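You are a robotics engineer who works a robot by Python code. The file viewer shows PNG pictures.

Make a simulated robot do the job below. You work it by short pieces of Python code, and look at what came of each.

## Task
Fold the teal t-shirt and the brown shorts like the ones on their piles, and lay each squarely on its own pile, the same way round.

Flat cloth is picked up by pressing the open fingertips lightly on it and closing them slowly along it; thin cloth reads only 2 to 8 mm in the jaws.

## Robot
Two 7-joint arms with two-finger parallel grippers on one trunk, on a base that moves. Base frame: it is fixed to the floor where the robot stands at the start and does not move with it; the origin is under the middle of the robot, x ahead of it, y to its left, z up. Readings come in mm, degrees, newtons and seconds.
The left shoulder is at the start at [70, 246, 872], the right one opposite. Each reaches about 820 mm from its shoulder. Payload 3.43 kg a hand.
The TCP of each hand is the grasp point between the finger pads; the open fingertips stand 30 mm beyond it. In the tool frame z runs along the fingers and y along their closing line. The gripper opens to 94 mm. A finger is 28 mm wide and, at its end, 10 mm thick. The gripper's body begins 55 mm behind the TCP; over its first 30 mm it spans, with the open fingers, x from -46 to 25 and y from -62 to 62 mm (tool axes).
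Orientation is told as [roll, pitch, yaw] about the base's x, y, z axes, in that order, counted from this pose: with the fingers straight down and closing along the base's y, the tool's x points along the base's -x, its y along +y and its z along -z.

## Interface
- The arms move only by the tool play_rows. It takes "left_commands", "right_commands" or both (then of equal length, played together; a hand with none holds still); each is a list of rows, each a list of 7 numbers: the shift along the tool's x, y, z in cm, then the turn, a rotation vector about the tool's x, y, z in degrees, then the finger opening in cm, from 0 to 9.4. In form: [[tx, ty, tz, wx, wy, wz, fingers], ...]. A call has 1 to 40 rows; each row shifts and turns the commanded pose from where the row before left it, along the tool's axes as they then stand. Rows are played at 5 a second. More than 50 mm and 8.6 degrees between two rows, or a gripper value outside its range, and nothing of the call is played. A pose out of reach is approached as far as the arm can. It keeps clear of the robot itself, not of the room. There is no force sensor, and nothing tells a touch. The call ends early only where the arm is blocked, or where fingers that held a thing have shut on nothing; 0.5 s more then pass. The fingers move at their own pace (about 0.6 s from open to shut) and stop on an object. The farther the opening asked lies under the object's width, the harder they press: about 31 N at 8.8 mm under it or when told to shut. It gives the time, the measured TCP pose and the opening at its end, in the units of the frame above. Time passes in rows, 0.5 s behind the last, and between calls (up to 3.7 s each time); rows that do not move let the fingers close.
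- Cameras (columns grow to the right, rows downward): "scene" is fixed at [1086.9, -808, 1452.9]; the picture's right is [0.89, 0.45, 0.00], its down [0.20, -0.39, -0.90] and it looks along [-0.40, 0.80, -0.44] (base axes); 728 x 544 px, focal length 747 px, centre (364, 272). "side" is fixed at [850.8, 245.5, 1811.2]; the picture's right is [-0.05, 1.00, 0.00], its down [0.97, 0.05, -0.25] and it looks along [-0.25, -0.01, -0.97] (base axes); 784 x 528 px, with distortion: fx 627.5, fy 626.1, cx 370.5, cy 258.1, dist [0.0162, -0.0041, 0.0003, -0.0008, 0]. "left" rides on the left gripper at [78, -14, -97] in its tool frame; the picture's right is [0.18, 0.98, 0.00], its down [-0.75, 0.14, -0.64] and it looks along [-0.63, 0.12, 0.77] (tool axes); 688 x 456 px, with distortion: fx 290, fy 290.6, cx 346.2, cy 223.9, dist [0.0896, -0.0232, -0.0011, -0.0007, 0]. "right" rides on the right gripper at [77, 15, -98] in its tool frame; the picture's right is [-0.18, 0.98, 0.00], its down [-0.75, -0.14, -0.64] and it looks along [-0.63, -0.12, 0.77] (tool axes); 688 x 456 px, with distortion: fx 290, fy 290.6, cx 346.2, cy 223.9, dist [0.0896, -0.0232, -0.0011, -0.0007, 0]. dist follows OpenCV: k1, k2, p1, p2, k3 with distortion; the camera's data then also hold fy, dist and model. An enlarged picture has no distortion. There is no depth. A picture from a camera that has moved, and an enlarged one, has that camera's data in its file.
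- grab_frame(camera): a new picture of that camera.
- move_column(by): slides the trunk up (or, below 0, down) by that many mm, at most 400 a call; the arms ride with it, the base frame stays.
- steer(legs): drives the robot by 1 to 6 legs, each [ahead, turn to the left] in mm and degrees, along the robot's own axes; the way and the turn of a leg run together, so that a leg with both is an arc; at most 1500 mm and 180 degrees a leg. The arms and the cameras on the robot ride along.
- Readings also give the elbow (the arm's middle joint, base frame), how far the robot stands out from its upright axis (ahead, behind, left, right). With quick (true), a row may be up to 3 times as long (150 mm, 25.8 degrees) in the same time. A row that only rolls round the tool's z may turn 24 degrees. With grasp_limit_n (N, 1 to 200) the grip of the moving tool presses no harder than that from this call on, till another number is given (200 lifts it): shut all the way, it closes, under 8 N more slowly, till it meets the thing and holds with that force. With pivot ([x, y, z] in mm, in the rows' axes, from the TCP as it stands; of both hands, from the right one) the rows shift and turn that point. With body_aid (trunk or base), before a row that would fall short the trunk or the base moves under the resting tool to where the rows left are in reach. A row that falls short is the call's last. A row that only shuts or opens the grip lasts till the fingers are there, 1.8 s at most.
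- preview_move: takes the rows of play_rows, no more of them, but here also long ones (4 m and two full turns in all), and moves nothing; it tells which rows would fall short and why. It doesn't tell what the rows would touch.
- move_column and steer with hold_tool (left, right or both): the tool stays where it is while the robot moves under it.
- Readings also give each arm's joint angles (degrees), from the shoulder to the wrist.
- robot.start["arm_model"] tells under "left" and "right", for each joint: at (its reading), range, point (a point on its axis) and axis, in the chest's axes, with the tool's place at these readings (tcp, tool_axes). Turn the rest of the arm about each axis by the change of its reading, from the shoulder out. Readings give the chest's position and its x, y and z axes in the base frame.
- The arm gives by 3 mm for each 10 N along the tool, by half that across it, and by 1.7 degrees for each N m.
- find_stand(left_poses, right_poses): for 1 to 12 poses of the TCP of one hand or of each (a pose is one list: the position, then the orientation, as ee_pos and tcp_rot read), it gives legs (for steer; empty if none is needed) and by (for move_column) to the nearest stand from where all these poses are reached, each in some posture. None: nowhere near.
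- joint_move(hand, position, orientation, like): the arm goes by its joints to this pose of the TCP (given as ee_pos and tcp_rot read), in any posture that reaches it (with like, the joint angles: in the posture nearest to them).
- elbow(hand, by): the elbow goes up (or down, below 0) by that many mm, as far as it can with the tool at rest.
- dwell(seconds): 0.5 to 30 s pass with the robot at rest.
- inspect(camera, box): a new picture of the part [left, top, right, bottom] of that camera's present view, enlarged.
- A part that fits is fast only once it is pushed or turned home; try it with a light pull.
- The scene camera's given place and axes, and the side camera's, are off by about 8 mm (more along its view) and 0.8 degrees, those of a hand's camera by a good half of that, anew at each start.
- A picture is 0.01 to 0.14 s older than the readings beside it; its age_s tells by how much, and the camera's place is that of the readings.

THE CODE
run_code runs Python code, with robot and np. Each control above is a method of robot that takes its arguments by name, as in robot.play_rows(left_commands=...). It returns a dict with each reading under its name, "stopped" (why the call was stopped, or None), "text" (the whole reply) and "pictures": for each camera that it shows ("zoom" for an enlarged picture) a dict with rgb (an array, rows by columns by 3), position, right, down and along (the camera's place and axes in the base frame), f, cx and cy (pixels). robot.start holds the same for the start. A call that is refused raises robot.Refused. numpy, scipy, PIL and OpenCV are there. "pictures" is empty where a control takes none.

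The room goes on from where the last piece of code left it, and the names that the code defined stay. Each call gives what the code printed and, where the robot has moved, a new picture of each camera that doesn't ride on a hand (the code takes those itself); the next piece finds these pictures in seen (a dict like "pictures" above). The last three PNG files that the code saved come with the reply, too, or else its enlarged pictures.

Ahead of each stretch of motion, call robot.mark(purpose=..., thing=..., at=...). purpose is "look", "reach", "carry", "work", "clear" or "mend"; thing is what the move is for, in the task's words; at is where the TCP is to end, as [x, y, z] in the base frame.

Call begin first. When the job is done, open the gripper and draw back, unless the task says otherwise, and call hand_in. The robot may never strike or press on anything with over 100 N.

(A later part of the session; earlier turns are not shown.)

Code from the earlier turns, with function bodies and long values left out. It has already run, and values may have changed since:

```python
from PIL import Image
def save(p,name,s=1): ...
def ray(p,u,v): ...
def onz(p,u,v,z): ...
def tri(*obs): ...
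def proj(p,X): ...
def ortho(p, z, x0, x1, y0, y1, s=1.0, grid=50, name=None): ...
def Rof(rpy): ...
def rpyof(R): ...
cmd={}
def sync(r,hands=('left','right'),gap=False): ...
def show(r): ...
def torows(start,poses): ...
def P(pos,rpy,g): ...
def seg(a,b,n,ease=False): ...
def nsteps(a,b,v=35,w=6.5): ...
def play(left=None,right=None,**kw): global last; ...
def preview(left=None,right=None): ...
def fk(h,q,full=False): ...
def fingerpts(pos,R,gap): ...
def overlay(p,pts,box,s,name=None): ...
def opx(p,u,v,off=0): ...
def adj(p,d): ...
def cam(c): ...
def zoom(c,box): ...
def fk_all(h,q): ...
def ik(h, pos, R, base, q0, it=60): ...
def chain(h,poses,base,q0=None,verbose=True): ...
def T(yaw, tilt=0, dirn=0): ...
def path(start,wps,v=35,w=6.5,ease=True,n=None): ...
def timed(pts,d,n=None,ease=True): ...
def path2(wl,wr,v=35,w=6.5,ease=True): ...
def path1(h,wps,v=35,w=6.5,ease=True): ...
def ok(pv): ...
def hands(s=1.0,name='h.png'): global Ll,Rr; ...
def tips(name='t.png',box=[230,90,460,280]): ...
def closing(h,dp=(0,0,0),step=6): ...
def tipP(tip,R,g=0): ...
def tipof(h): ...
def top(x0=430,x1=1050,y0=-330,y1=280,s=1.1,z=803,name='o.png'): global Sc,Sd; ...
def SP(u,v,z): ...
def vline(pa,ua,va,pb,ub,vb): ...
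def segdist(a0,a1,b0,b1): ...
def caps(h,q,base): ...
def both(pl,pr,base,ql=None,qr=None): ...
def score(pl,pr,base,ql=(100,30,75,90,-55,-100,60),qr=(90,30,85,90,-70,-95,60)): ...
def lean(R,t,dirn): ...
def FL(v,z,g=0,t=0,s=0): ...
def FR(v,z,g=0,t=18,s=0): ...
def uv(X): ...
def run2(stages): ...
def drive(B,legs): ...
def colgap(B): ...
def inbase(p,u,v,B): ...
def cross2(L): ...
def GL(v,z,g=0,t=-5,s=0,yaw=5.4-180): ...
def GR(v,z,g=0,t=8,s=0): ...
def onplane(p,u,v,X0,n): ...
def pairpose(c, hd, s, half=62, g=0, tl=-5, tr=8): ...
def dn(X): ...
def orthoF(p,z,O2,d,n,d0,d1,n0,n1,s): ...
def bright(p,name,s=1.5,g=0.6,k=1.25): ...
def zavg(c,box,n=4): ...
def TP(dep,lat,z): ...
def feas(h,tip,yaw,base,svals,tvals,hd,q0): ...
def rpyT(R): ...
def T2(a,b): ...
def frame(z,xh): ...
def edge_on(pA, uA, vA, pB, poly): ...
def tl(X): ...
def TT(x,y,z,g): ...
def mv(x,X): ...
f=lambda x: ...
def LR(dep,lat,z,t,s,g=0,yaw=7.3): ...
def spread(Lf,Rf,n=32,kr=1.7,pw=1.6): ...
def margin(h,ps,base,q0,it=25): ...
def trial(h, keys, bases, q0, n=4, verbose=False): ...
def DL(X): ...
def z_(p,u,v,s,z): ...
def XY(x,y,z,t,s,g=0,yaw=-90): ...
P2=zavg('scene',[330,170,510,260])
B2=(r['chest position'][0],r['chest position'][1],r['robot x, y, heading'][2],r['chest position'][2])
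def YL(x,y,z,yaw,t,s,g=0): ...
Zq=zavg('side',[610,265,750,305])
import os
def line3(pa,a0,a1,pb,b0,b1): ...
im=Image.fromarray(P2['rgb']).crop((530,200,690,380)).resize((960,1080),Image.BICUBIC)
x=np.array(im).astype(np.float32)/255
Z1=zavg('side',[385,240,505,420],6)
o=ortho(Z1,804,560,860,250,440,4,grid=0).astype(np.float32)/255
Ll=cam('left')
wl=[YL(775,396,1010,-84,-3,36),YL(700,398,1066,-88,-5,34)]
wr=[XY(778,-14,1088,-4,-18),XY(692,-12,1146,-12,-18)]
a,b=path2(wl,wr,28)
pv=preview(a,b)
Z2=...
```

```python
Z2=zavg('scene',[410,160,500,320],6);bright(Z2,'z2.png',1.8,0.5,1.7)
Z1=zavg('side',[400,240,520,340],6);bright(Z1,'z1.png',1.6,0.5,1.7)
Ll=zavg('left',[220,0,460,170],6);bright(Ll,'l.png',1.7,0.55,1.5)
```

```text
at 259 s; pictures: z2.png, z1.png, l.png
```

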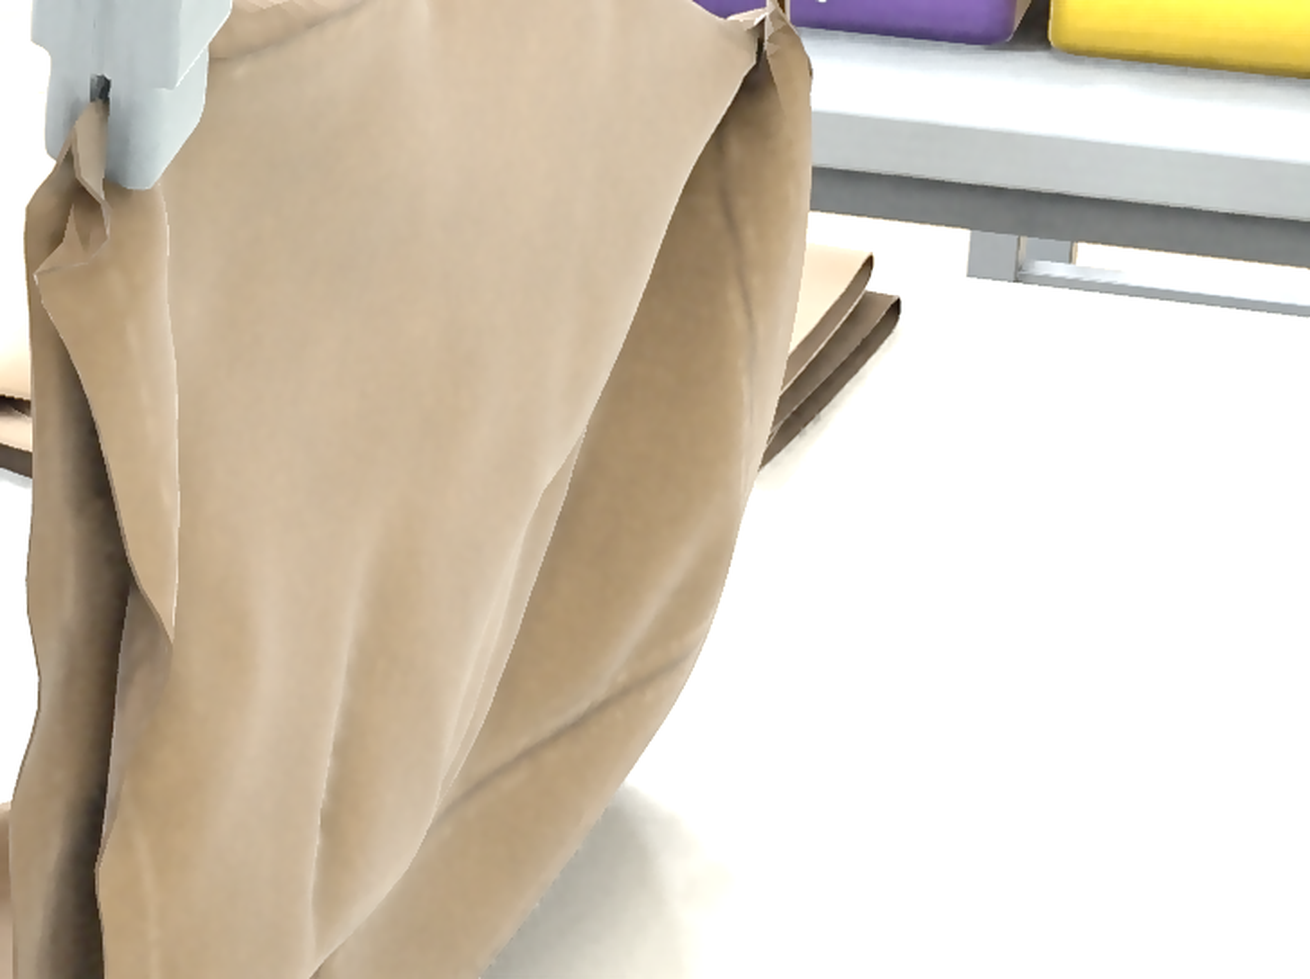

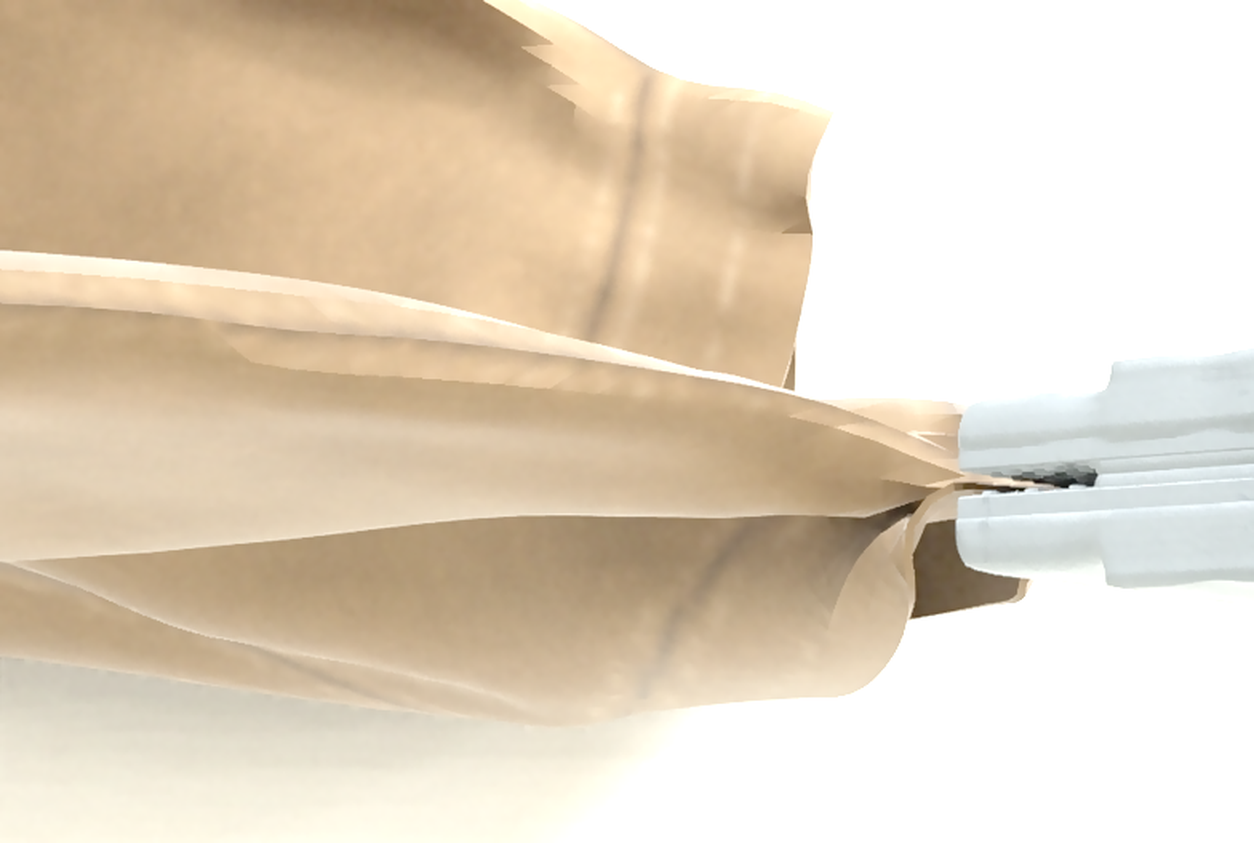

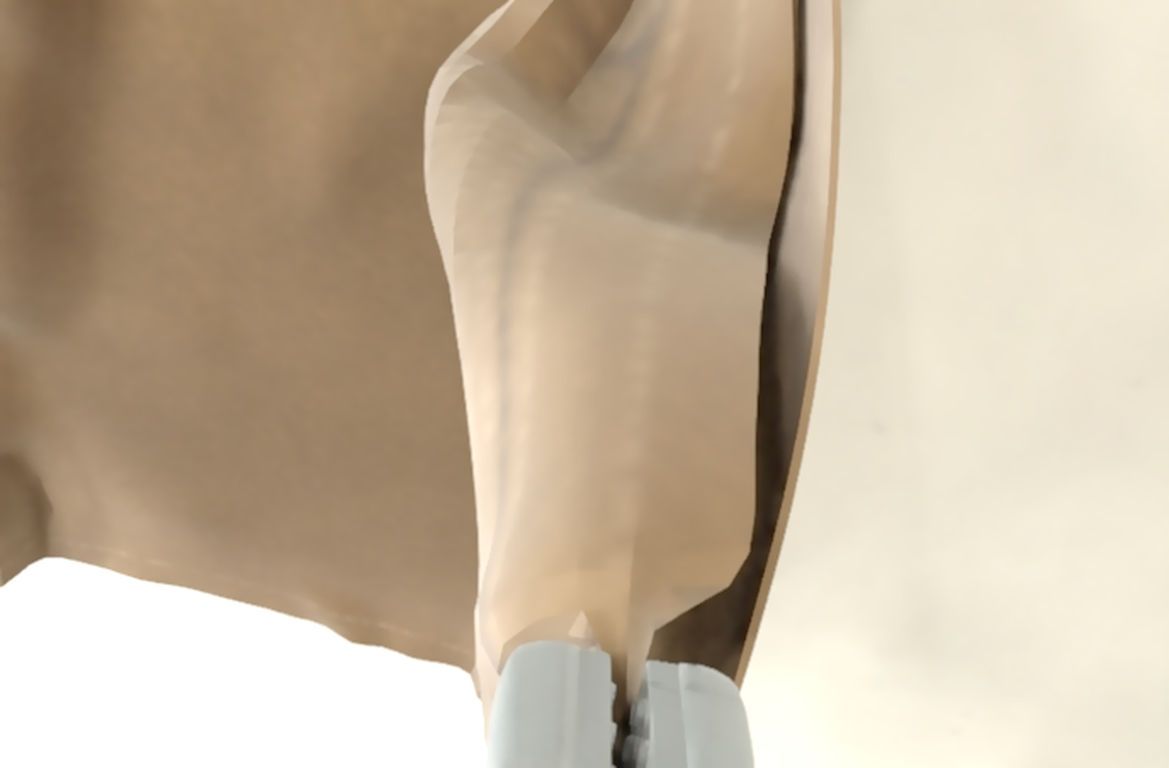

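```python
def curve_tri(pa,ca,pb,cb):
    # for each point of ca find the best match along polyline cb
    cb=np.array(cb,float);tt=np.linspace(0,len(cb)-1,200);C=np.stack([np.interp(tt,range(len(cb)),cb[:,i]) for i in (0,1)],1)
    out=[]
    for u,v in ca:
        R_=[tri((pa,u,v),(pb,*c)) for c in C];k=int(np.argmin([x[1][0] for x in R_]));out.append((R_[k][0].round(),R_[k][1][0],k))
    return out
band_side=np.array([(752,525),(715,570),(678,615),(655,665),(642,700)])/1.6
band_scene=np.array([(722,110),(720,170),(738,250),(752,330),(750,410),(745,490),(730,560)])/1.8
for x in curve_tri(Z1,band_side,Z2,band_scene): print('band',x)
seam_side=np.array([(272,652),(330,682),(390,705)])/1.6
seam_scene=np.array([(440,815),(480,780),(540,740),(600,703),(650,675),(697,652)])/1.8
for x in curve_tri(Z1,seam_side,Z2,seam_scene): print('seam',x)
for z in (900,930,960): print(z,'edge',z_(Z1,880,675,1.6,z).round(),'band',z_(Z1,645,695,1.6,z).round(),'T bit',z_(Z1,1025,590,1.6,z).round())
print('W1',tipof('left'))
```

```text
band (array([ 697.,  366., 1014.]), 0.0, 36)
band (array([ 702.,  362., 1003.]), 0.1, 54)
band (array([707., 358., 990.]), 0.0, 74)
band (array([712., 357., 971.]), 0.0, 102)
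band (array([712., 360., 936.]), 0.0, 147)
seam (array([696., 301., 878.]), 0.1, 133)
seam (array([702., 312., 880.]), 0.1, 157)
seam (array([705., 322., 880.]), 0.1, 178)
900 edge [700. 406. 900.] band [705. 365. 900.] T bit [683. 431. 900.]
930 edge [705. 400. 930.] band [710. 361. 930.] T bit [689. 425. 930.]
960 edge [710. 395. 960.] band [715. 357. 960.] T bit [695. 419. 960.]
W1 [ 700.  398. 1066.]
at 259 s; pictures: none, as the robot has not moved
```

```python
wl=[YL(760,398,1190,-88,12,34),YL(880,398,1305,-88,32,32),YL(990,398,1360,-88,45,30)]
wr=[XY(755,-10,1285,8,-18),XY(880,-8,1405,32,-16),XY(990,-8,1462,48,-14)]
a,b=path2(wl,wr,30)
print(len(a),[round(np.linalg.norm((x[0]+30*x[1][:,2])-(y[0]+30*y[1][:,2]))) for x,y in zip(a,b)])
both(a[::4]+a[-1:],b[::4]+b[-1:],B2)
pv=preview(a,b)
if ok(pv):
    robot.mark(purpose='mend',thing='brown shorts',at=b[-1][0].tolist())
    r=play(a,b)
    hands()
```

```text
18 [418, 418, 418, 419, 419, 419, 419, 419, 419, 419, 418, 418, 418, 418, 418, 418, 419, 419]
[ 706.  415. 1106.] [ 702.  -21. 1191.] err 0 0 clear 382 body cam ql [90, 78, 97, 121, -28, -94, -26] qr [124, 76, 82, 128, 91, 115, -66] elz 1226 1273
[ 734.  415. 1179.] [ 731.  -20. 1275.] err 0 0 clear 383 upper upper ql [97, 76, 102, 118, -29, -94, -20] qr [132, 70, 87, 119, 88, 120, -66] elz 1240 1304
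[ 791.  414. 1263.] [ 789.  -18. 1365.] err 0 0 clear 379 body cam ql [104, 67, 106, 109, -35, -94, -14] qr [138, 60, 89, 104, 78, 121, -70] elz 1263 1348
[ 874.  411. 1333.] [ 874.  -15. 1436.] err 0 0 clear 361 body cam ql [108, 54, 108, 93, -48, -91, -14] qr [139, 49, 88, 87, 68, 114, -73] elz 1290 1382
[ 953.  409. 1372.] [ 952.  -13. 1476.] err 0 0 clear 344 body cam ql [109, 42, 108, 76, -60, -85, -19] qr [136, 40, 88, 73, 62, 102, -74] elz 1307 1395
[ 969.  409. 1378.] [ 968.  -13. 1481.] err 0 0 clear 340 body cam ql [109, 39, 108, 73, -63, -84, -21] qr [135, 39, 88, 70, 61, 100, -74] elz 1310 1396
every row is in reach
t 263.6 stopped None base [338.2, 150.4, 7.3] chest [337.8, 151.9, 1222.9]
  left [969.5, 408.3, 1378.3] [44.1, -31.9, -88.4] gap 2.2 q [108.9, 39.2, 108.3, 72.8, -62.5, -83.6, -20.9] el [580.0, 594.0, 1310.0]
  right [969.0, -11.7, 1480.8] [47.7, 14.1, -90.1] gap 2.9 q [135.3, 38.2, 88.2, 69.3, 61.2, 100.0, -74.5] el [630.0, -216.0, 1397.0]
  err {'left': array([ 0.7, -0.3, -0.1]), 'right': array([ 1.3,  1.2, -0.7])}
at 265 s; pictures: scene, side, h.png
```

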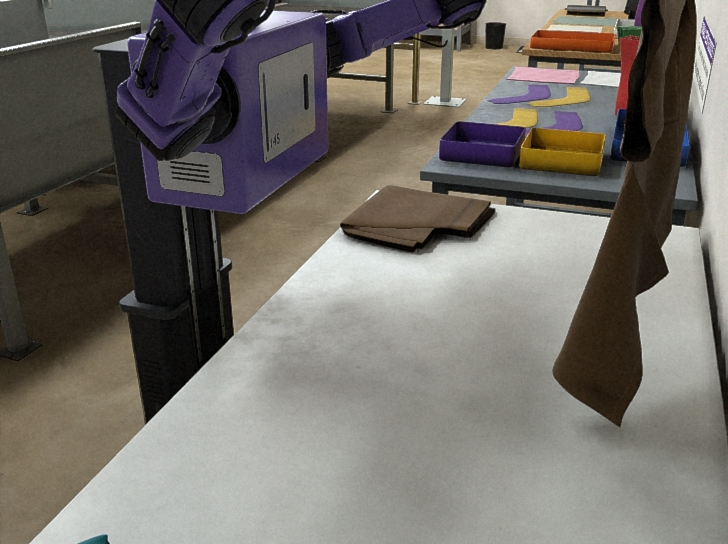

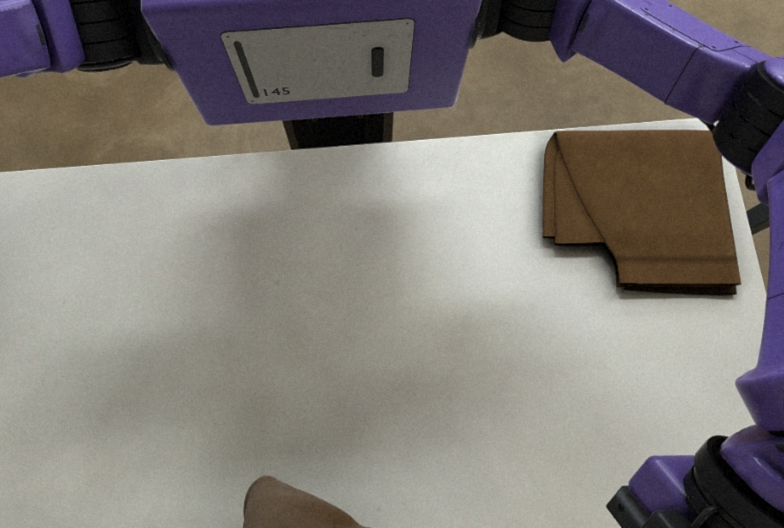

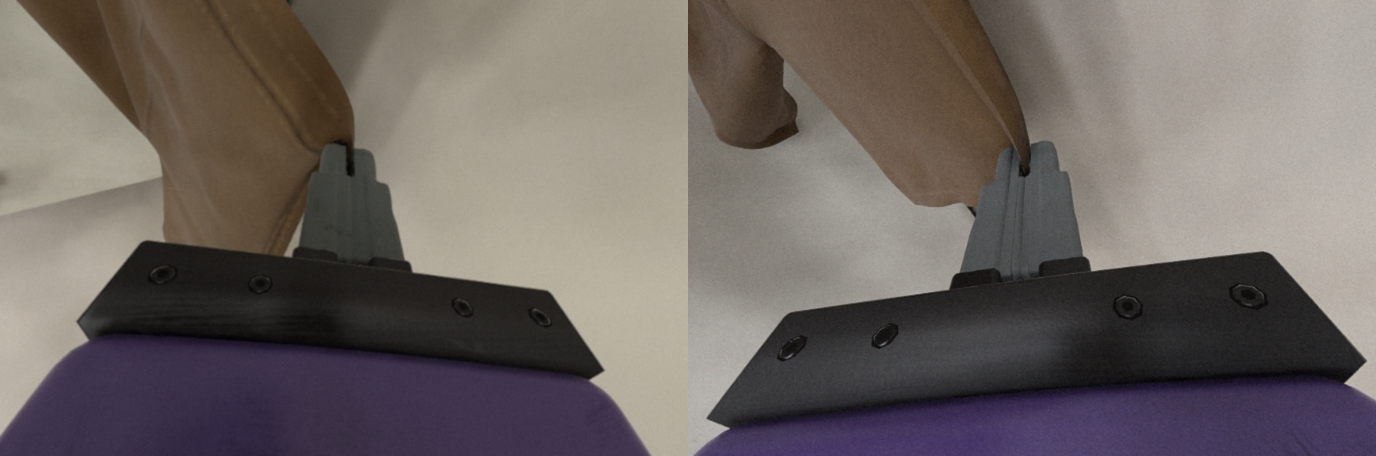

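```python
wl=[YL(945,398,1305,-88,42,30),YL(835,397,1160,-88,30,32),YL(722,396,1010,-88,18,33)]
wr=[XY(942,-8,1407,44,-14),XY(828,-10,1258,24,-15),XY(700,-12,1100,0,-15)]
a,b=path2(wl,wr,32)
print(len(a),[round(np.linalg.norm((x[0]+30*x[1][:,2])-(y[0]+30*y[1][:,2]))) for x,y in zip(a,b)])
both(a[::4]+a[-1:],b[::4]+b[-1:],B2)
pv=preview(a,b)
if ok(pv):
    robot.mark(purpose='mend',thing='brown shorts',at=b[-1][0].tolist())
    r=play(a,b)
    hands();Z2=zavg('scene',[340,200,680,480],4);bright(Z2,'z2.png',1.8,0.5,1.5)
```

```text
17 [419, 419, 419, 418, 418, 418, 419, 419, 419, 419, 419, 419, 419, 418, 418, 418, 418]
[ 957.  409. 1365.] [ 955.  -13. 1468.] err 0 0 clear 341 body cam ql [108, 42, 108, 78, -63, -83, -20] qr [135, 41, 88, 75, 61, 101, -72] elz 1303 1390
[ 898.  410. 1289.] [ 894.  -14. 1393.] err 0 0 clear 350 body cam ql [102, 56, 107, 98, -61, -80, -16] qr [134, 54, 88, 96, 64, 105, -66] elz 1268 1358
[ 827.  411. 1191.] [ 823.  -17. 1294.] err 0 0 clear 365 body cam ql [92, 70, 105, 116, -60, -73, -19] qr [129, 66, 88, 115, 71, 107, -61] elz 1236 1314
[ 761.  411. 1100.] [ 753.  -19. 1199.] err 0 0 clear 372 body cam ql [83, 82, 102, 129, -61, -66, -26] qr [123, 76, 86, 130, 78, 106, -58] elz 1220 1275
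[ 713.  412. 1034.] [ 700.  -20. 1129.] err 0 0 clear 374 body cam ql [76, 88, 96, 134, -64, -59, -34] qr [117, 82, 82, 139, 80, 103, -57] elz 1216 1250
[ 713.  412. 1034.] [ 700.  -20. 1129.] err 0 0 clear 374 body cam ql [76, 88, 96, 134, -64, -59, -34] qr [117, 82, 82, 139, 80, 103, -57] elz 1216 1250
every row is in reach
t 272.9 stopped None base [338.2, 150.4, 7.3] chest [337.7, 151.8, 1223.1]
  left [713.2, 411.5, 1034.0] [16.9, -33.7, -87.8] gap 2.2 q [81.7, 88.5, 90.8, 134.3, -63.8, -58.9, -34.4] el [376.0, 696.0, 1218.0]
  right [700.5, -19.5, 1128.7] [0.2, 14.9, -90.0] gap 2.9 q [118.2, 81.9, 80.4, 139.1, 80.4, 103.0, -56.4] el [537.0, -356.0, 1252.0]
  err {'left': array([ 0.5, -0. ,  0.1]), 'right': array([ 0.5,  0.3, -0.3])}
at 274 s; pictures: scene, side, h.png, z2.png
```

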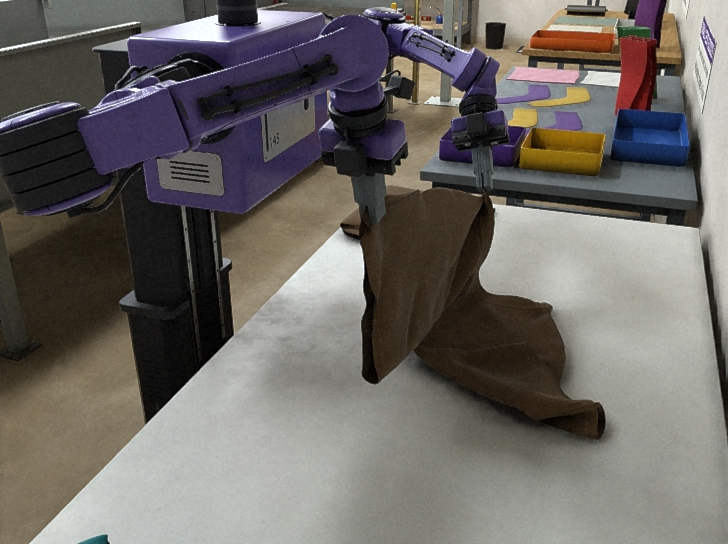

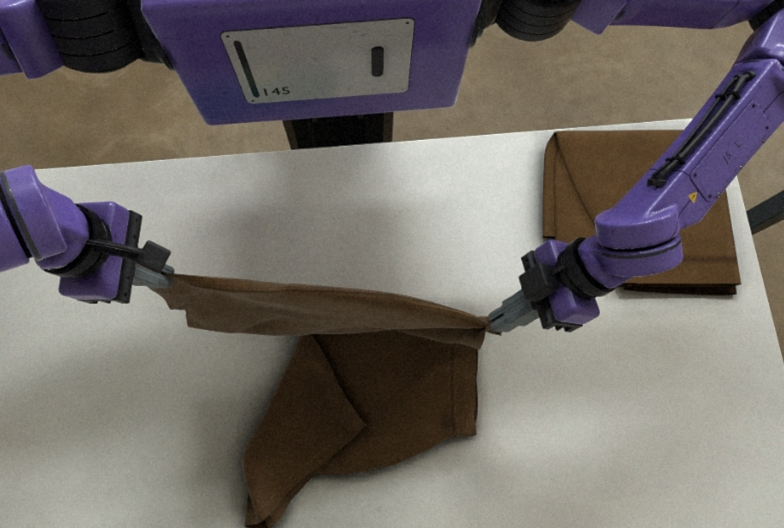

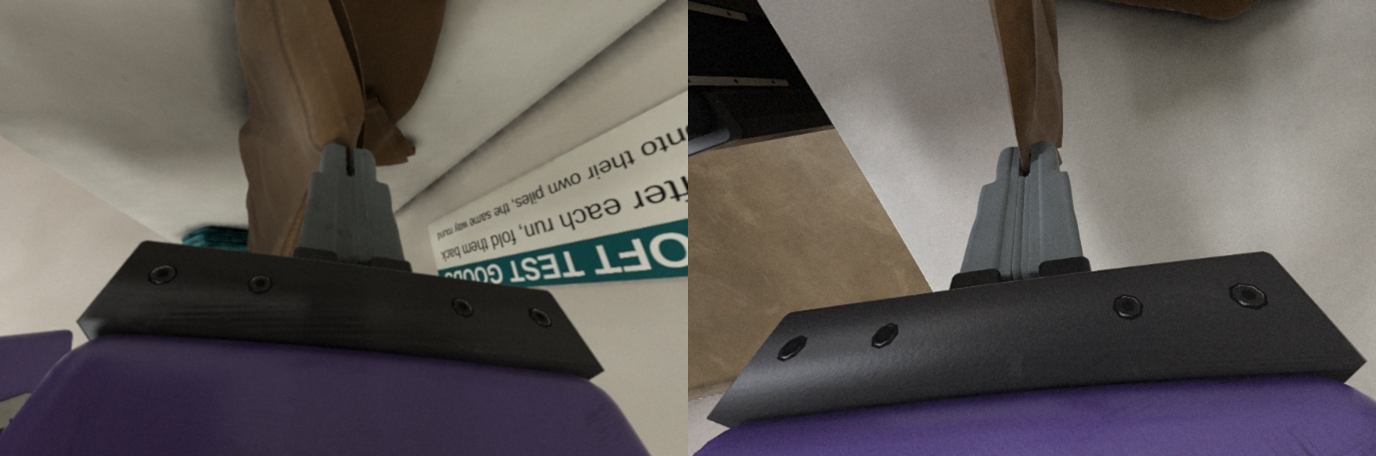

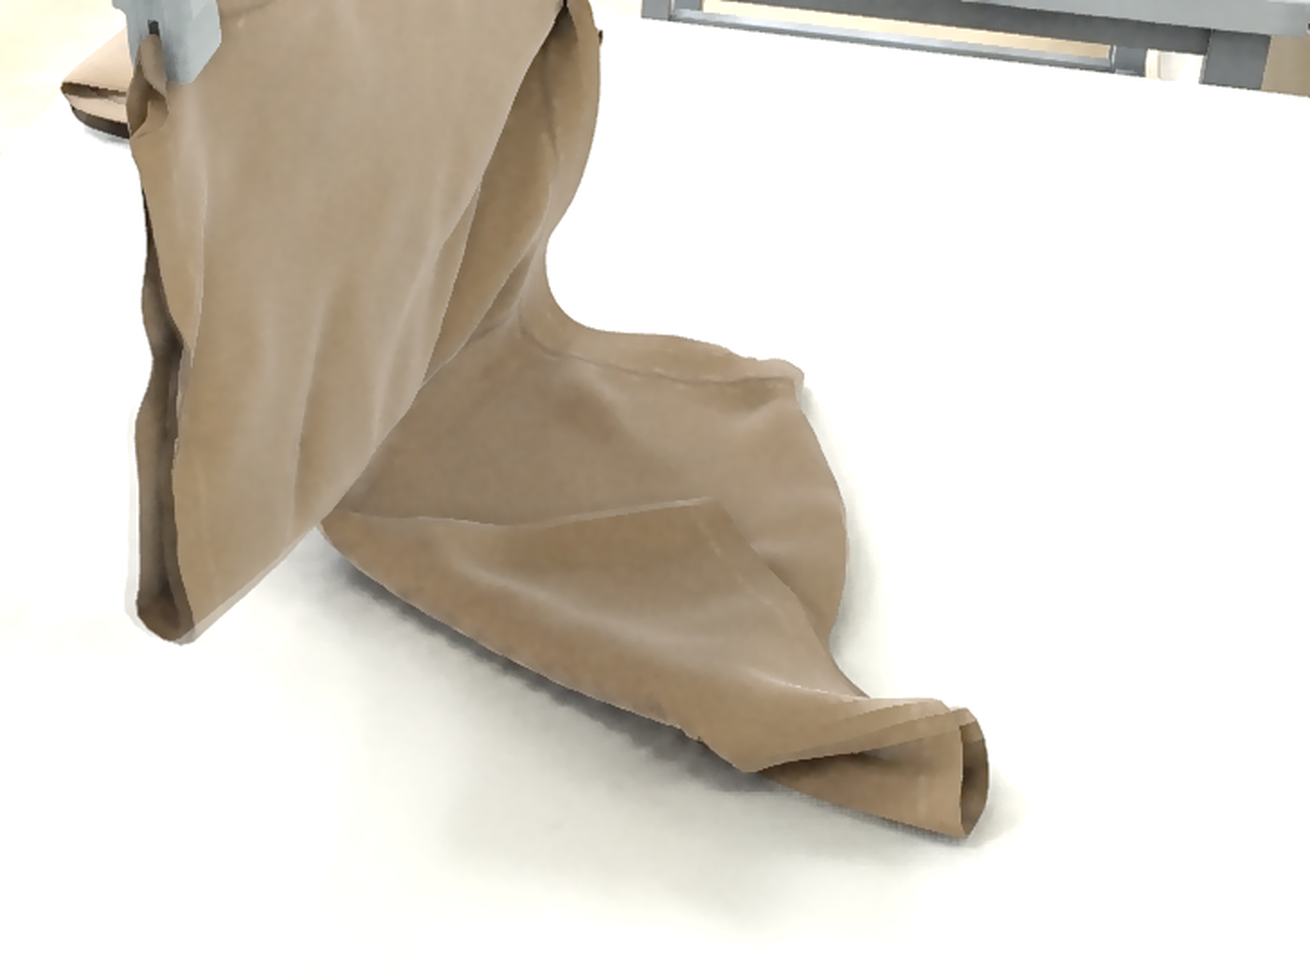

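```python
Sd=cam('side');Sc=cam('scene')
for nm,u,v,z in (('farW',476,434,806),('far hip',335,476,806),('inner corner',366,424,812),('crotch?',312,337,825),('waist lift',478,360,803)): print(nm,onz(Sd,u,v,z).round())
print('H far',z_(Z2,965,838,1.8,800).round(),'crotch',tri((Sd,312,337),(Z2,325/1.8,520/1.8)))
robot.mark(purpose='mend',thing='brown shorts',at=cmd['right'][0].tolist())
r=robot.steer(legs=[[-190,0]],hold_tool='both');last=r;show(r);print({h:np.array(r[h+'_ee_pos'])-cmd[h][0] for h in cmd});sync(r)
def base_now(r): return (r['chest position'][0],r['chest position'][1],r['robot x, y, heading'][2],r['chest position'][2])
B3=base_now(r)
```

```text
farW [862. 400. 806.]
far hip [933. 187. 806.]
inner corner [855. 230. 812.]
crotch? [726. 139. 825.]
waist lift [748. 403. 803.]
H far [1012.   56.  800.] crotch (array([715.9, 135.1, 817.8]), [9.8, 9.8])
t 279.0 stopped None base [147.8, 128.6, 7.0] chest [148.9, 127.9, 1222.6]
  left [712.9, 411.1, 1033.8] [16.9, -33.7, -87.8] gap 2.2 q [80.5, 56.6, 96.7, 89.6, -53.3, -68.7, -45.1] el [339.0, 628.0, 1196.0]
  right [700.1, -19.2, 1127.9] [0.0, 14.9, -90.0] gap 2.9 q [110.4, 54.0, 78.3, 96.5, 81.8, 99.0, -71.8] el [458.0, -300.0, 1285.0]
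{'left': array([ 0.2, -0.4, -0.1]), 'right': array([ 0.1,  0.6, -1.1])}
at 279 s; pictures: scene, side
```

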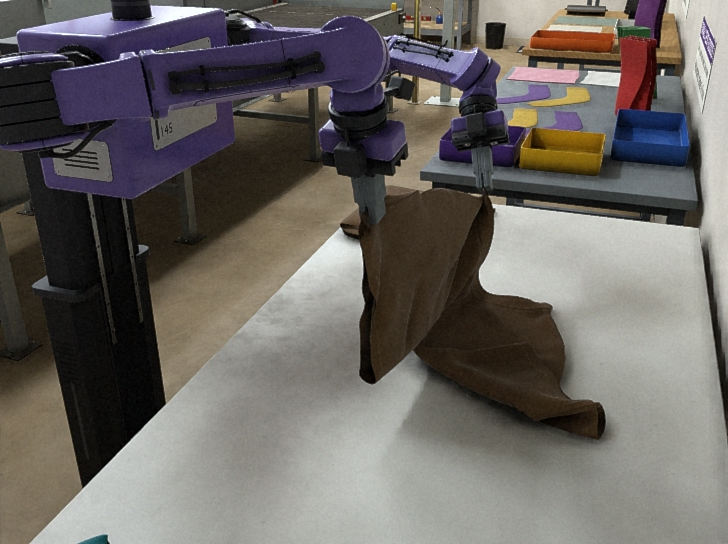

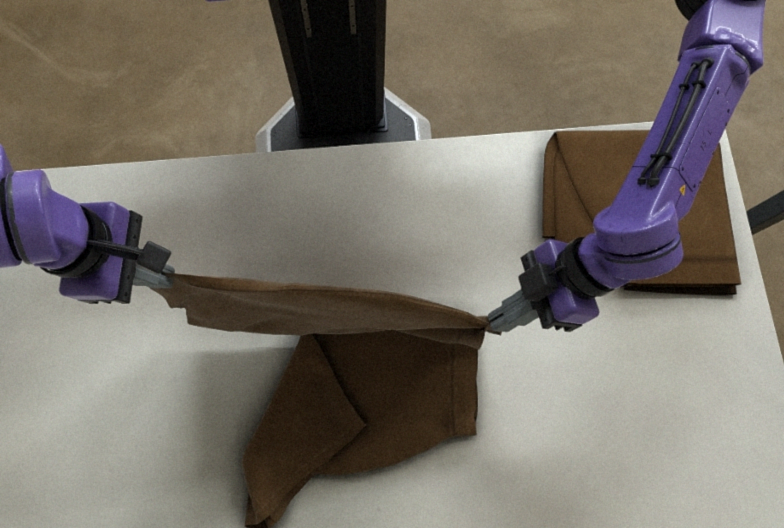

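```python
wl=[YL(615,398,925,-88,28,30),YL(530,400,850,-88,36,27),YL(497,401,816,-88,40,25)]
wr=[XY(560,-13,975,8,0),XY(455,-12,865,8,15),XY(414,-12,818,6,20)]
a,b=path2(wl,wr,30)
print(len(a),[round(np.linalg.norm((x[0]+30*x[1][:,2])-(y[0]+30*y[1][:,2]))) for x,y in zip(a,b)])
both(a[::4]+a[-1:],b[::4]+b[-1:],B3)
pv=preview(a,b)
if ok(pv):
    robot.mark(purpose='mend',thing='brown shorts',at=b[-1][0].tolist())
    r=play(a,b)
    hands();Z2=zavg('scene',[170,230,620,480],4);bright(Z2,'z2.png',1.8,0.5,1.5)
```

```text
17 [417, 417, 417, 417, 417, 417, 418, 418, 418, 418, 418, 418, 419, 419, 420, 421, 421]
[ 703.  411. 1027.] [ 687.  -19. 1118.] err 0 0 clear 367 body cam ql [80, 59, 96, 93, -56, -66, -45] qr [110, 55, 78, 101, 80, 98, -69] elz 1194 1282
[650. 411. 987.] [ 618.  -16. 1061.] err 0 0 clear 340 body cam ql [75, 70, 94, 109, -69, -53, -42] qr [109, 61, 74, 121, 69, 93, -53] elz 1190 1268
[585. 411. 935.] [537. -12. 986.] err 0 0 clear 305 body cam ql [67, 80, 88, 123, -95, -36, -34] qr [105, 60, 65, 137, 50, 93, -33] elz 1190 1255
[523. 411. 881.] [463.  -5. 907.] err 0 0 clear 269 body cam ql [56, 86, 83, 130, -139, -24, -8] qr [96, 44, 55, 140, 34, 99, -14] elz 1190 1228
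[478. 411. 837.] [411.  -2. 846.] err 9 0 clear 248 body cam ql [-18, 81, 147, 130, -164, -25, 3] qr [85, 31, 50, 135, 28, 103, -4] elz 1155 1181
[478. 411. 837.] [411.  -2. 846.] err 9 0 clear 248 body cam ql [-18, 81, 147, 130, -164, -25, 3] qr [85, 31, 50, 135, 28, 103, -4] elz 1155 1181
every row is in reach
t 284.4 stopped None base [147.9, 128.6, 7.0] chest [148.6, 127.6, 1223.4]
  left [477.3, 410.0, 837.8] [39.4, -26.4, -88.6] gap 2.2 q [112.3, 32.9, -4.0, 130.4, -61.4, 60.7, -98.0] el [400.0, 568.0, 1288.0]
  right [411.0, -1.1, 846.1] [6.1, -19.8, -89.9] gap 2.9 q [84.7, 31.1, 50.4, 134.6, 26.8, 102.9, -3.9] el [520.0, -204.0, 1181.0]
  err {'left': array([-0.4, -0.7,  1. ]), 'right': array([0.1, 0.7, 0.1])}
at 284 s; pictures: scene, side, h.png, z2.png
```

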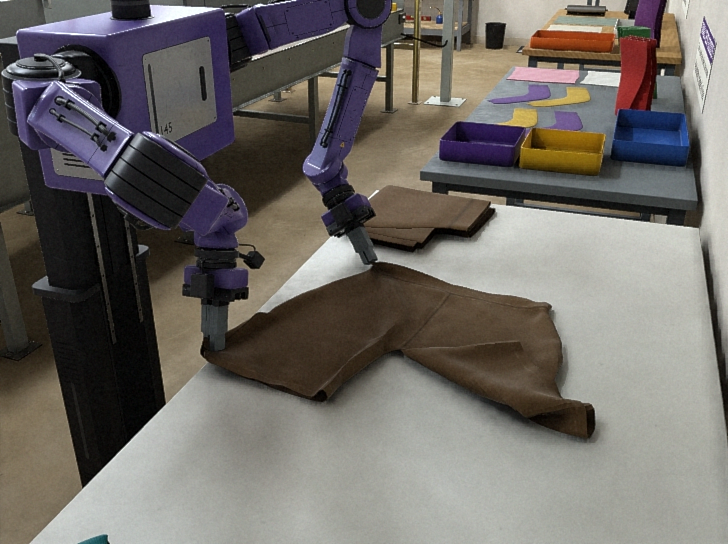

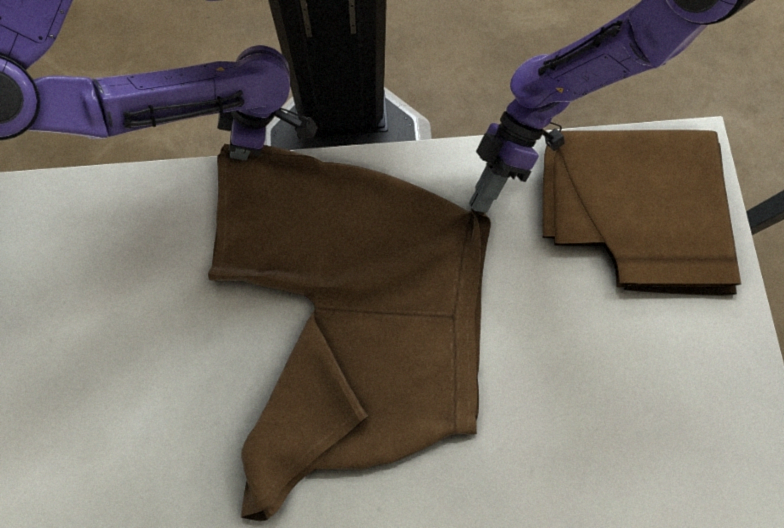

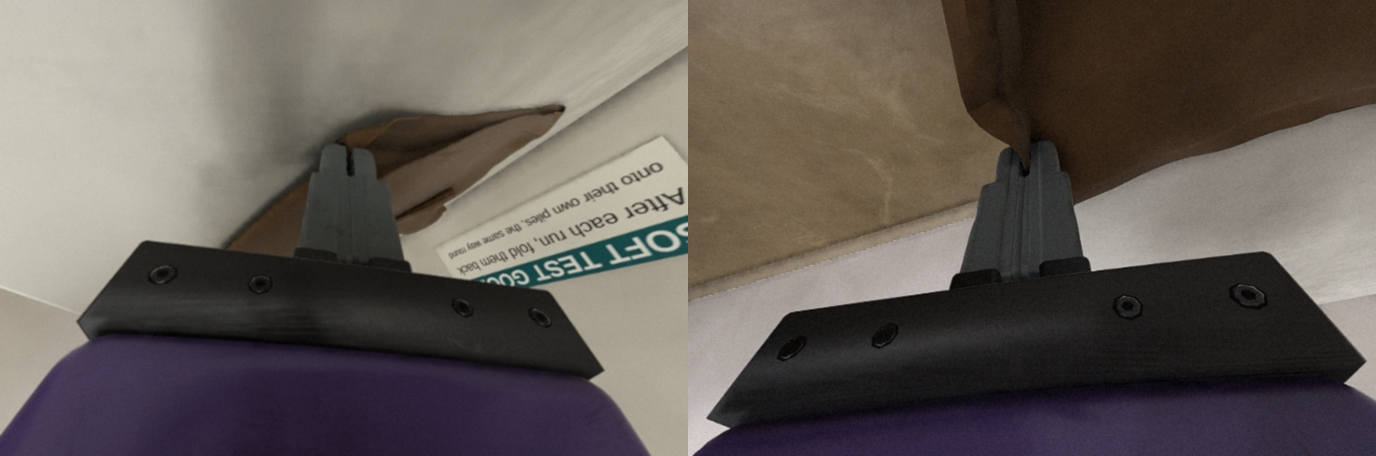

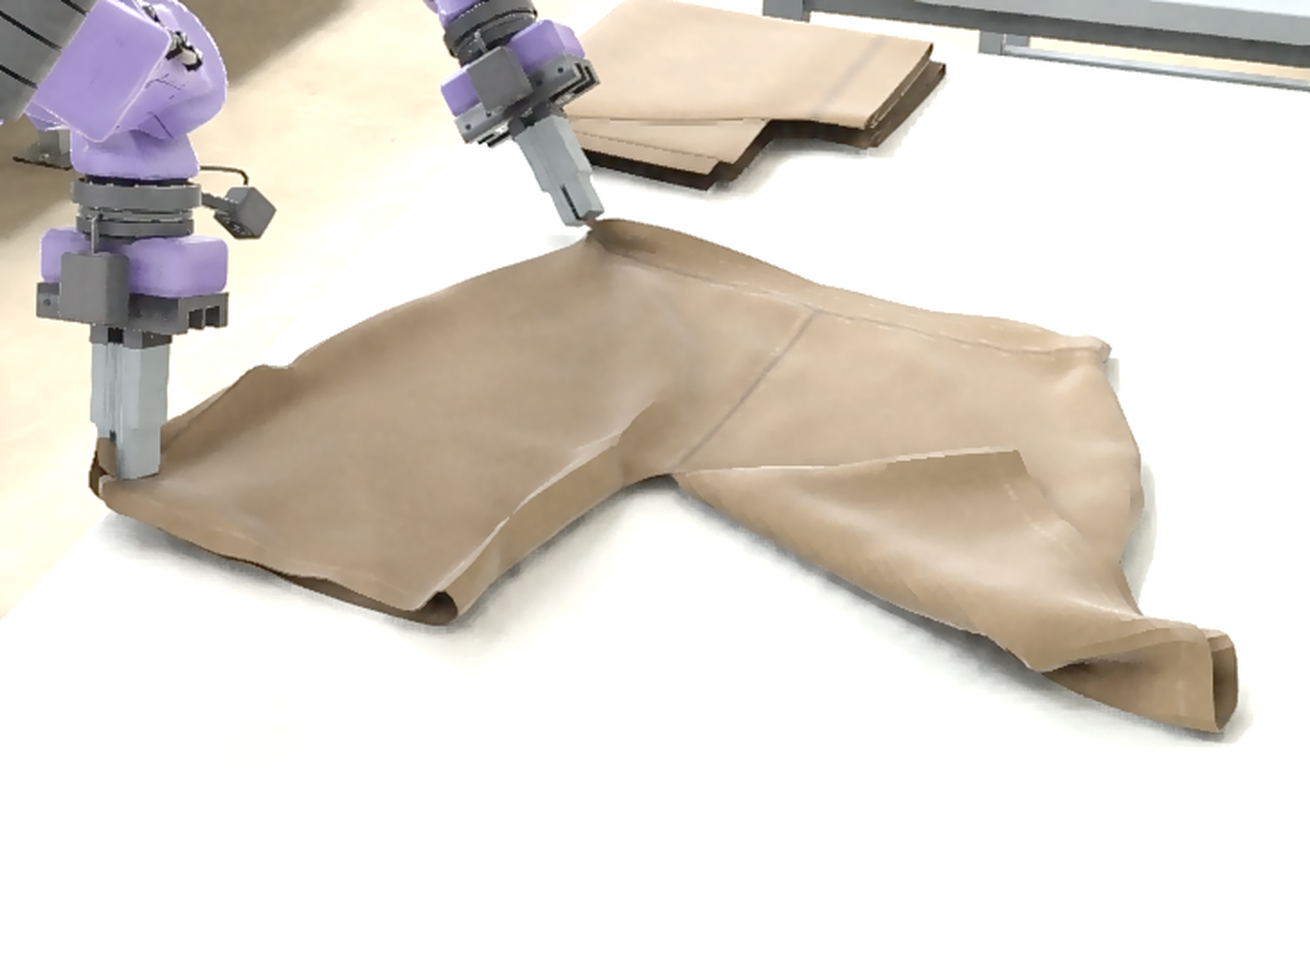

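```python
Z1=zavg('side',[210,400,390,528],4);bright(Z1,'z1.png',1.6,0.5,1.5)
Z3=zavg('scene',[500,360,620,450],4);bright(Z3,'z3.png',1.6,0.5,1.5)
Z4=zavg('side',[420,190,520,450],4);bright(Z4,'z2.png',1.8,0.5,1.5)
```

```text
at 284 s; pictures: z1.png, z3.png, z2.png
```

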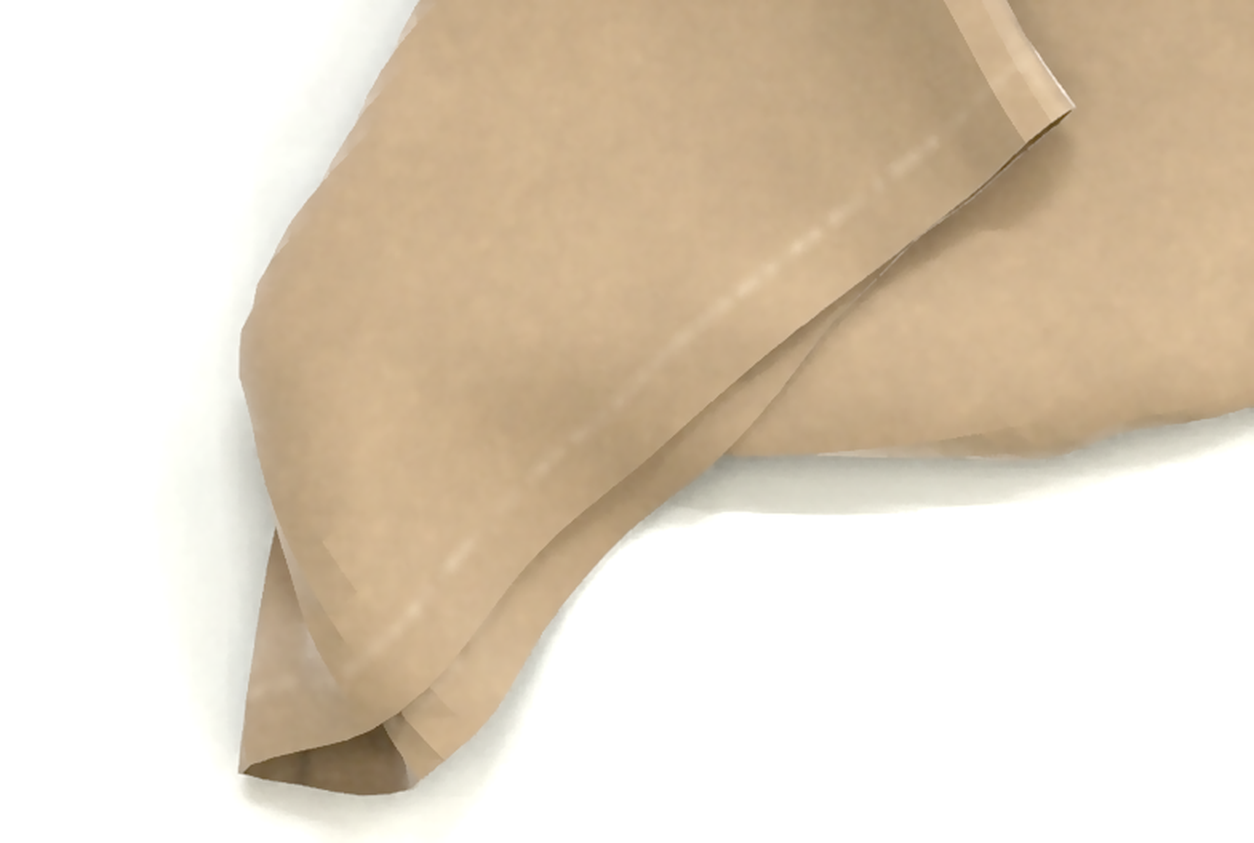

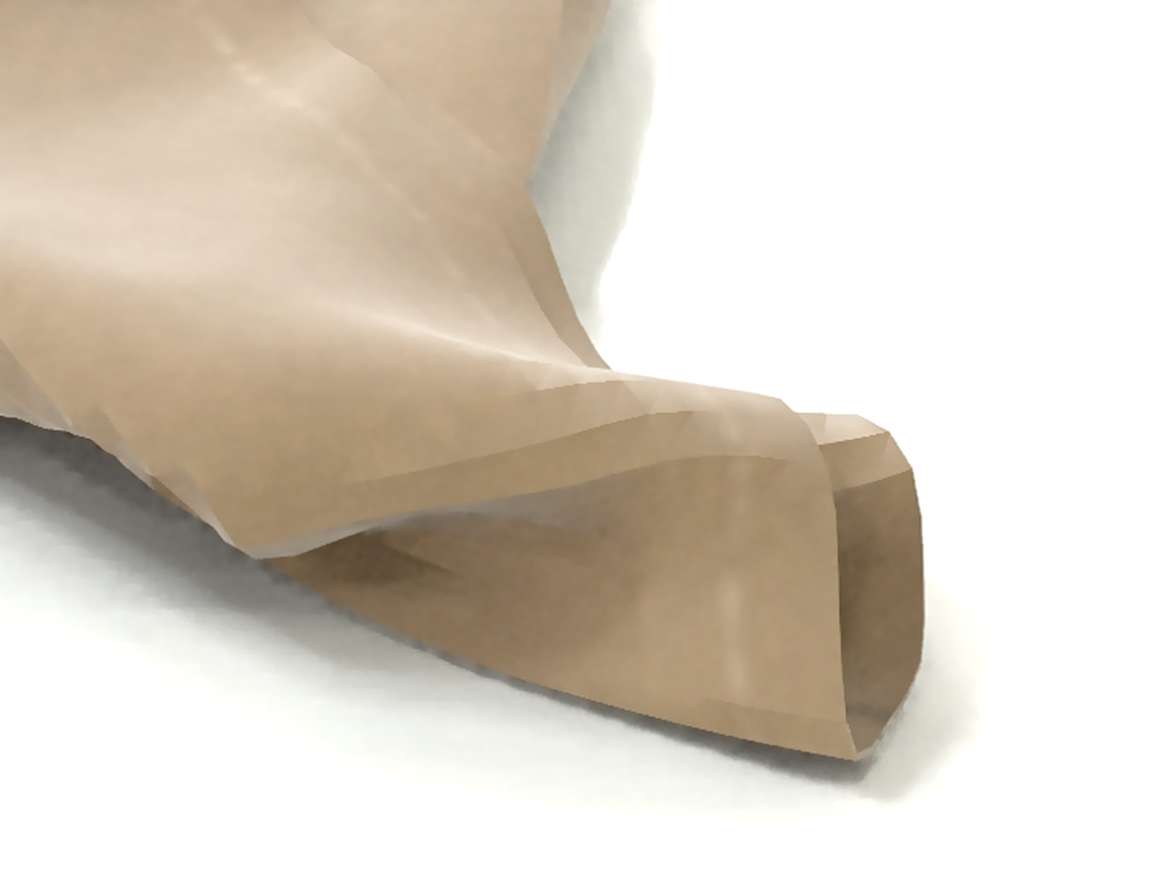

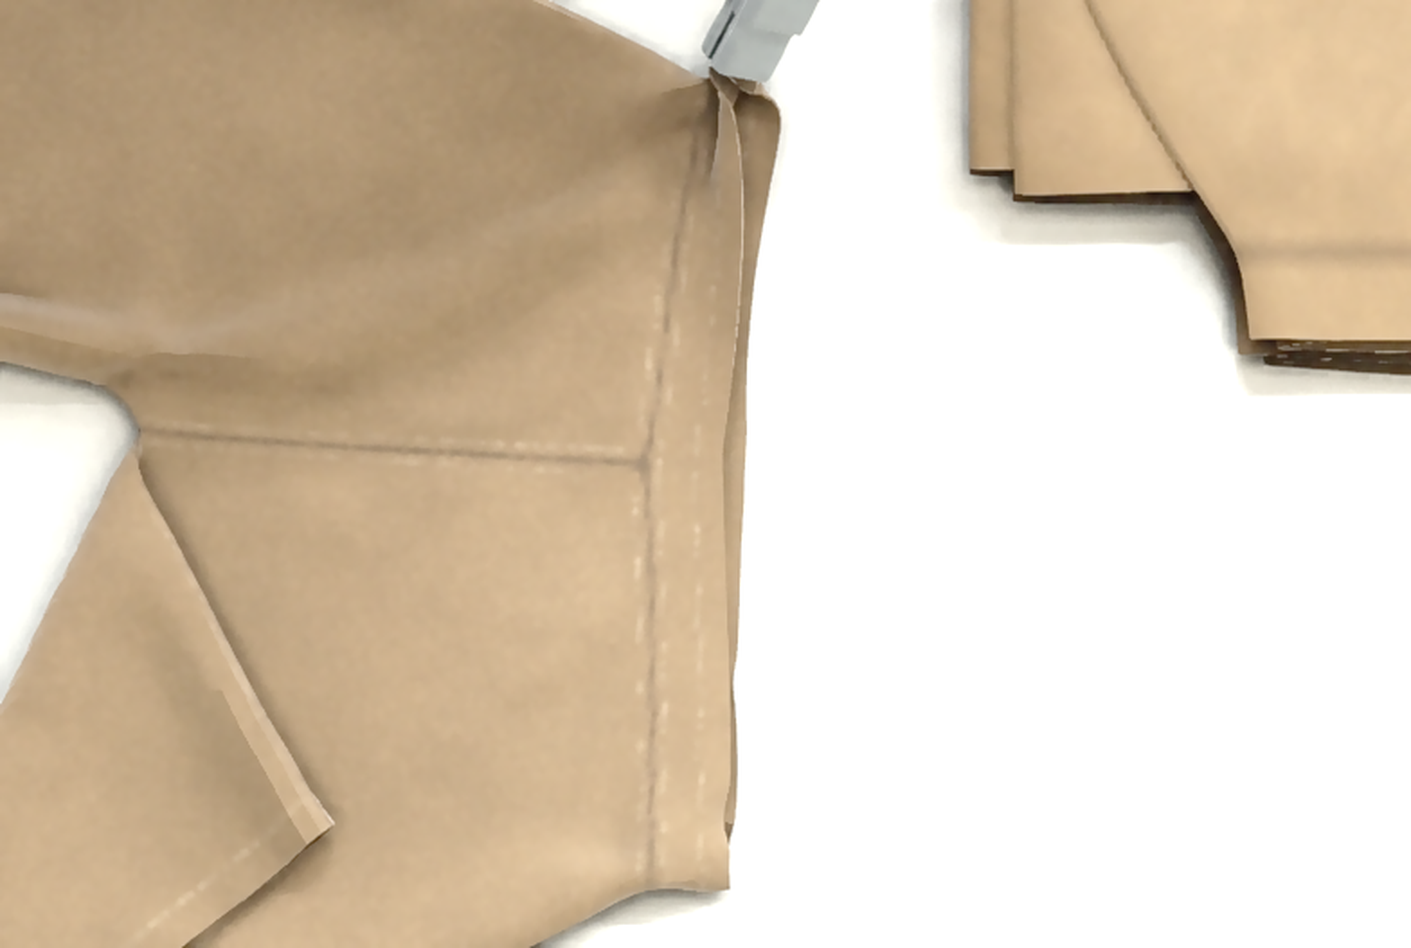

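```python
for nm,a_,b_ in (('bottom',(243,772),(857,757)),('T top',(385,722),(820,445)),('U top1',(410,790),(912,468)),('U top2',(445,760),(890,432)),('vertex',(240,370),(258,558)),('T stitch low',(255,692),(738,700))):
    X,e=tri((Z1,a_[0]/1.6,a_[1]/1.6),(Z3,b_[0]/1.6,b_[1]/1.6));print(nm,X.round(),e)
Th=np.array([(243,772),(300,752),(385,722),(430,688),(470,640),(540,555),(640,465),(750,370)])/1.6
for x in curve_tri(Z1,Th,Z3,np.array([(857,757),(845,720),(835,500),(820,445),(780,400),(620,372),(560,310),(500,225),(440,130),(370,70)])/1.6): print('T hem',x)
for nm,u,v,z in (('farW',729,888,808),('farW band',650,890,808),('centre band',645,465,803),('centre edge U',724,465,803),('centre edge T',744,465,801),('crotch',140,432,803)): print(nm,z_(Z4,u,v,1.8,z).round())
```

```text
bottom [999.  50. 802.] [0.4, 0.4]
T top [983.  86. 828.] [0.3, 0.3]
U top1 [997.  92. 824.] [0.7, 0.7]
U top2 [991.  99. 824.] [0.3, 0.3]
vertex [912.  43. 813.] [1.5, 1.5]
T stitch low [981.  52. 805.] [0.5, 0.5]
T hem (array([998.,  51., 804.]), 0.0, 10)
T hem (array([991.,  66., 819.]), 0.0, 36)
T hem (array([983.,  86., 828.]), 0.0, 68)
T hem (array([975.,  95., 827.]), 0.1, 89)
T hem (array([966., 102., 821.]), 0.1, 97)
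T hem (array([948., 115., 812.]), 0.1, 114)
T hem (array([927., 137., 814.]), 0.1, 151)
T hem (array([905., 161., 818.]), 0.0, 186)
farW [861. 401. 808.]
farW band [863. 367. 808.]
centre band [681. 363. 803.]
centre edge U [680. 399. 803.]
centre edge T [679. 408. 801.]
crotch [676. 138. 803.]
at 284 s; pictures: none, as the robot has not moved
```

```python
keep=dict(cmd)
oL=[YL(494,401,818,-88,40,25,12),YL(490,402,821,-88,40,25,16),YL(484,405,826,-88,40,25,16)]
oR=[XY(410,-12,816,5,20,12),XY(404,-12,815,3,20,22),XY(396,-12,814,0,20,22)]
cmd['left'],cmd['right']=oL[-1],oR[-1]
a1,b1=path2([YL(470,412,850,-88,36,24,18)],[XY(372,-12,815,-8,20,22)],14,ease=False)
cmd['left'],cmd['right']=a1[-1],b1[-1]
a2,b2=path2([YL(500,405,885,-89,24,18,22),YL(570,385,890,-90,10,8,28),YL(657,362,865,-90,0,0,34)],
            [XY(410,-5,865,-18,14,24,-84),XY(590,12,900,-12,5,32,-45),XY(777,34,875,0,0,40,4)],42)
cmd.update(keep)
A=oL+a1+a2;Bb=oR+b1+b2;print(len(A))
both(A[::3]+A[-1:],Bb[::3]+Bb[-1:],B3)
pv=preview(A,Bb)
```

```text
26
[475. 411. 839.] [407.  -2. 844.] err 0 0 clear 249 body cam ql [113, 33, -5, 131, -61, 61, -98] qr [84, 31, 51, 134, 28, 103, -4] elz 1288 1177
[461. 417. 855.] [389.  -2. 842.] err 0 0 clear 255 body cam ql [118, 33, -9, 135, -63, 60, -97] qr [82, 33, 53, 133, 34, 101, -7] elz 1309 1167
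[463. 420. 886.] [387.  -1. 859.] err 0 0 clear 261 body cam ql [130, 27, -13, 140, -59, 48, -89] qr [82, 38, 57, 133, 44, 99, -14] elz 1362 1174
[496. 411. 913.] [433.   3. 898.] err 0 0 clear 253 body cam ql [139, 19, -7, 137, -52, 24, -72] qr [89, 45, 62, 130, 59, 97, -36] elz 1410 1203
[528. 401. 917.] [505.   8. 919.] err 0 0 clear 241 body cam ql [139, 17, 0, 131, -48, 8, -62] qr [94, 45, 64, 121, 64, 96, -62] elz 1414 1226
[560. 391. 919.] [586.  14. 929.] err 0 0 clear 237 body cam ql [136, 16, 8, 122, -43, -10, -56] qr [96, 42, 65, 108, 70, 93, -91] elz 1404 1236
[594. 380. 916.] [658.  20. 928.] err 0 0 clear 233 wrist cam ql [131, 15, 14, 111, -37, -24, -53] qr [96, 37, 65, 94, 72, 90, -116] elz 1386 1237
[625. 371. 908.] [719.  27. 921.] err 0 0 clear 235 wrist cam ql [125, 13, 18, 101, -32, -34, -52] qr [94, 31, 65, 80, 74, 86, -138] elz 1363 1229
[650. 364. 898.] [765.  32. 909.] err 0 0 clear 224 body body ql [120, 10, 20, 91, -28, -42, -51] qr [91, 26, 66, 68, 76, 83, -157] elz 1340 1215
[657. 362. 895.] [777.  34. 905.] err 0 0 clear 221 body body ql [118, 9, 21, 89, -27, -44, -51] qr [90, 24, 67, 64, 77, 82, -163] elz 1333 1209
every row is in reach
at 284 s; pictures: scene, side
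```

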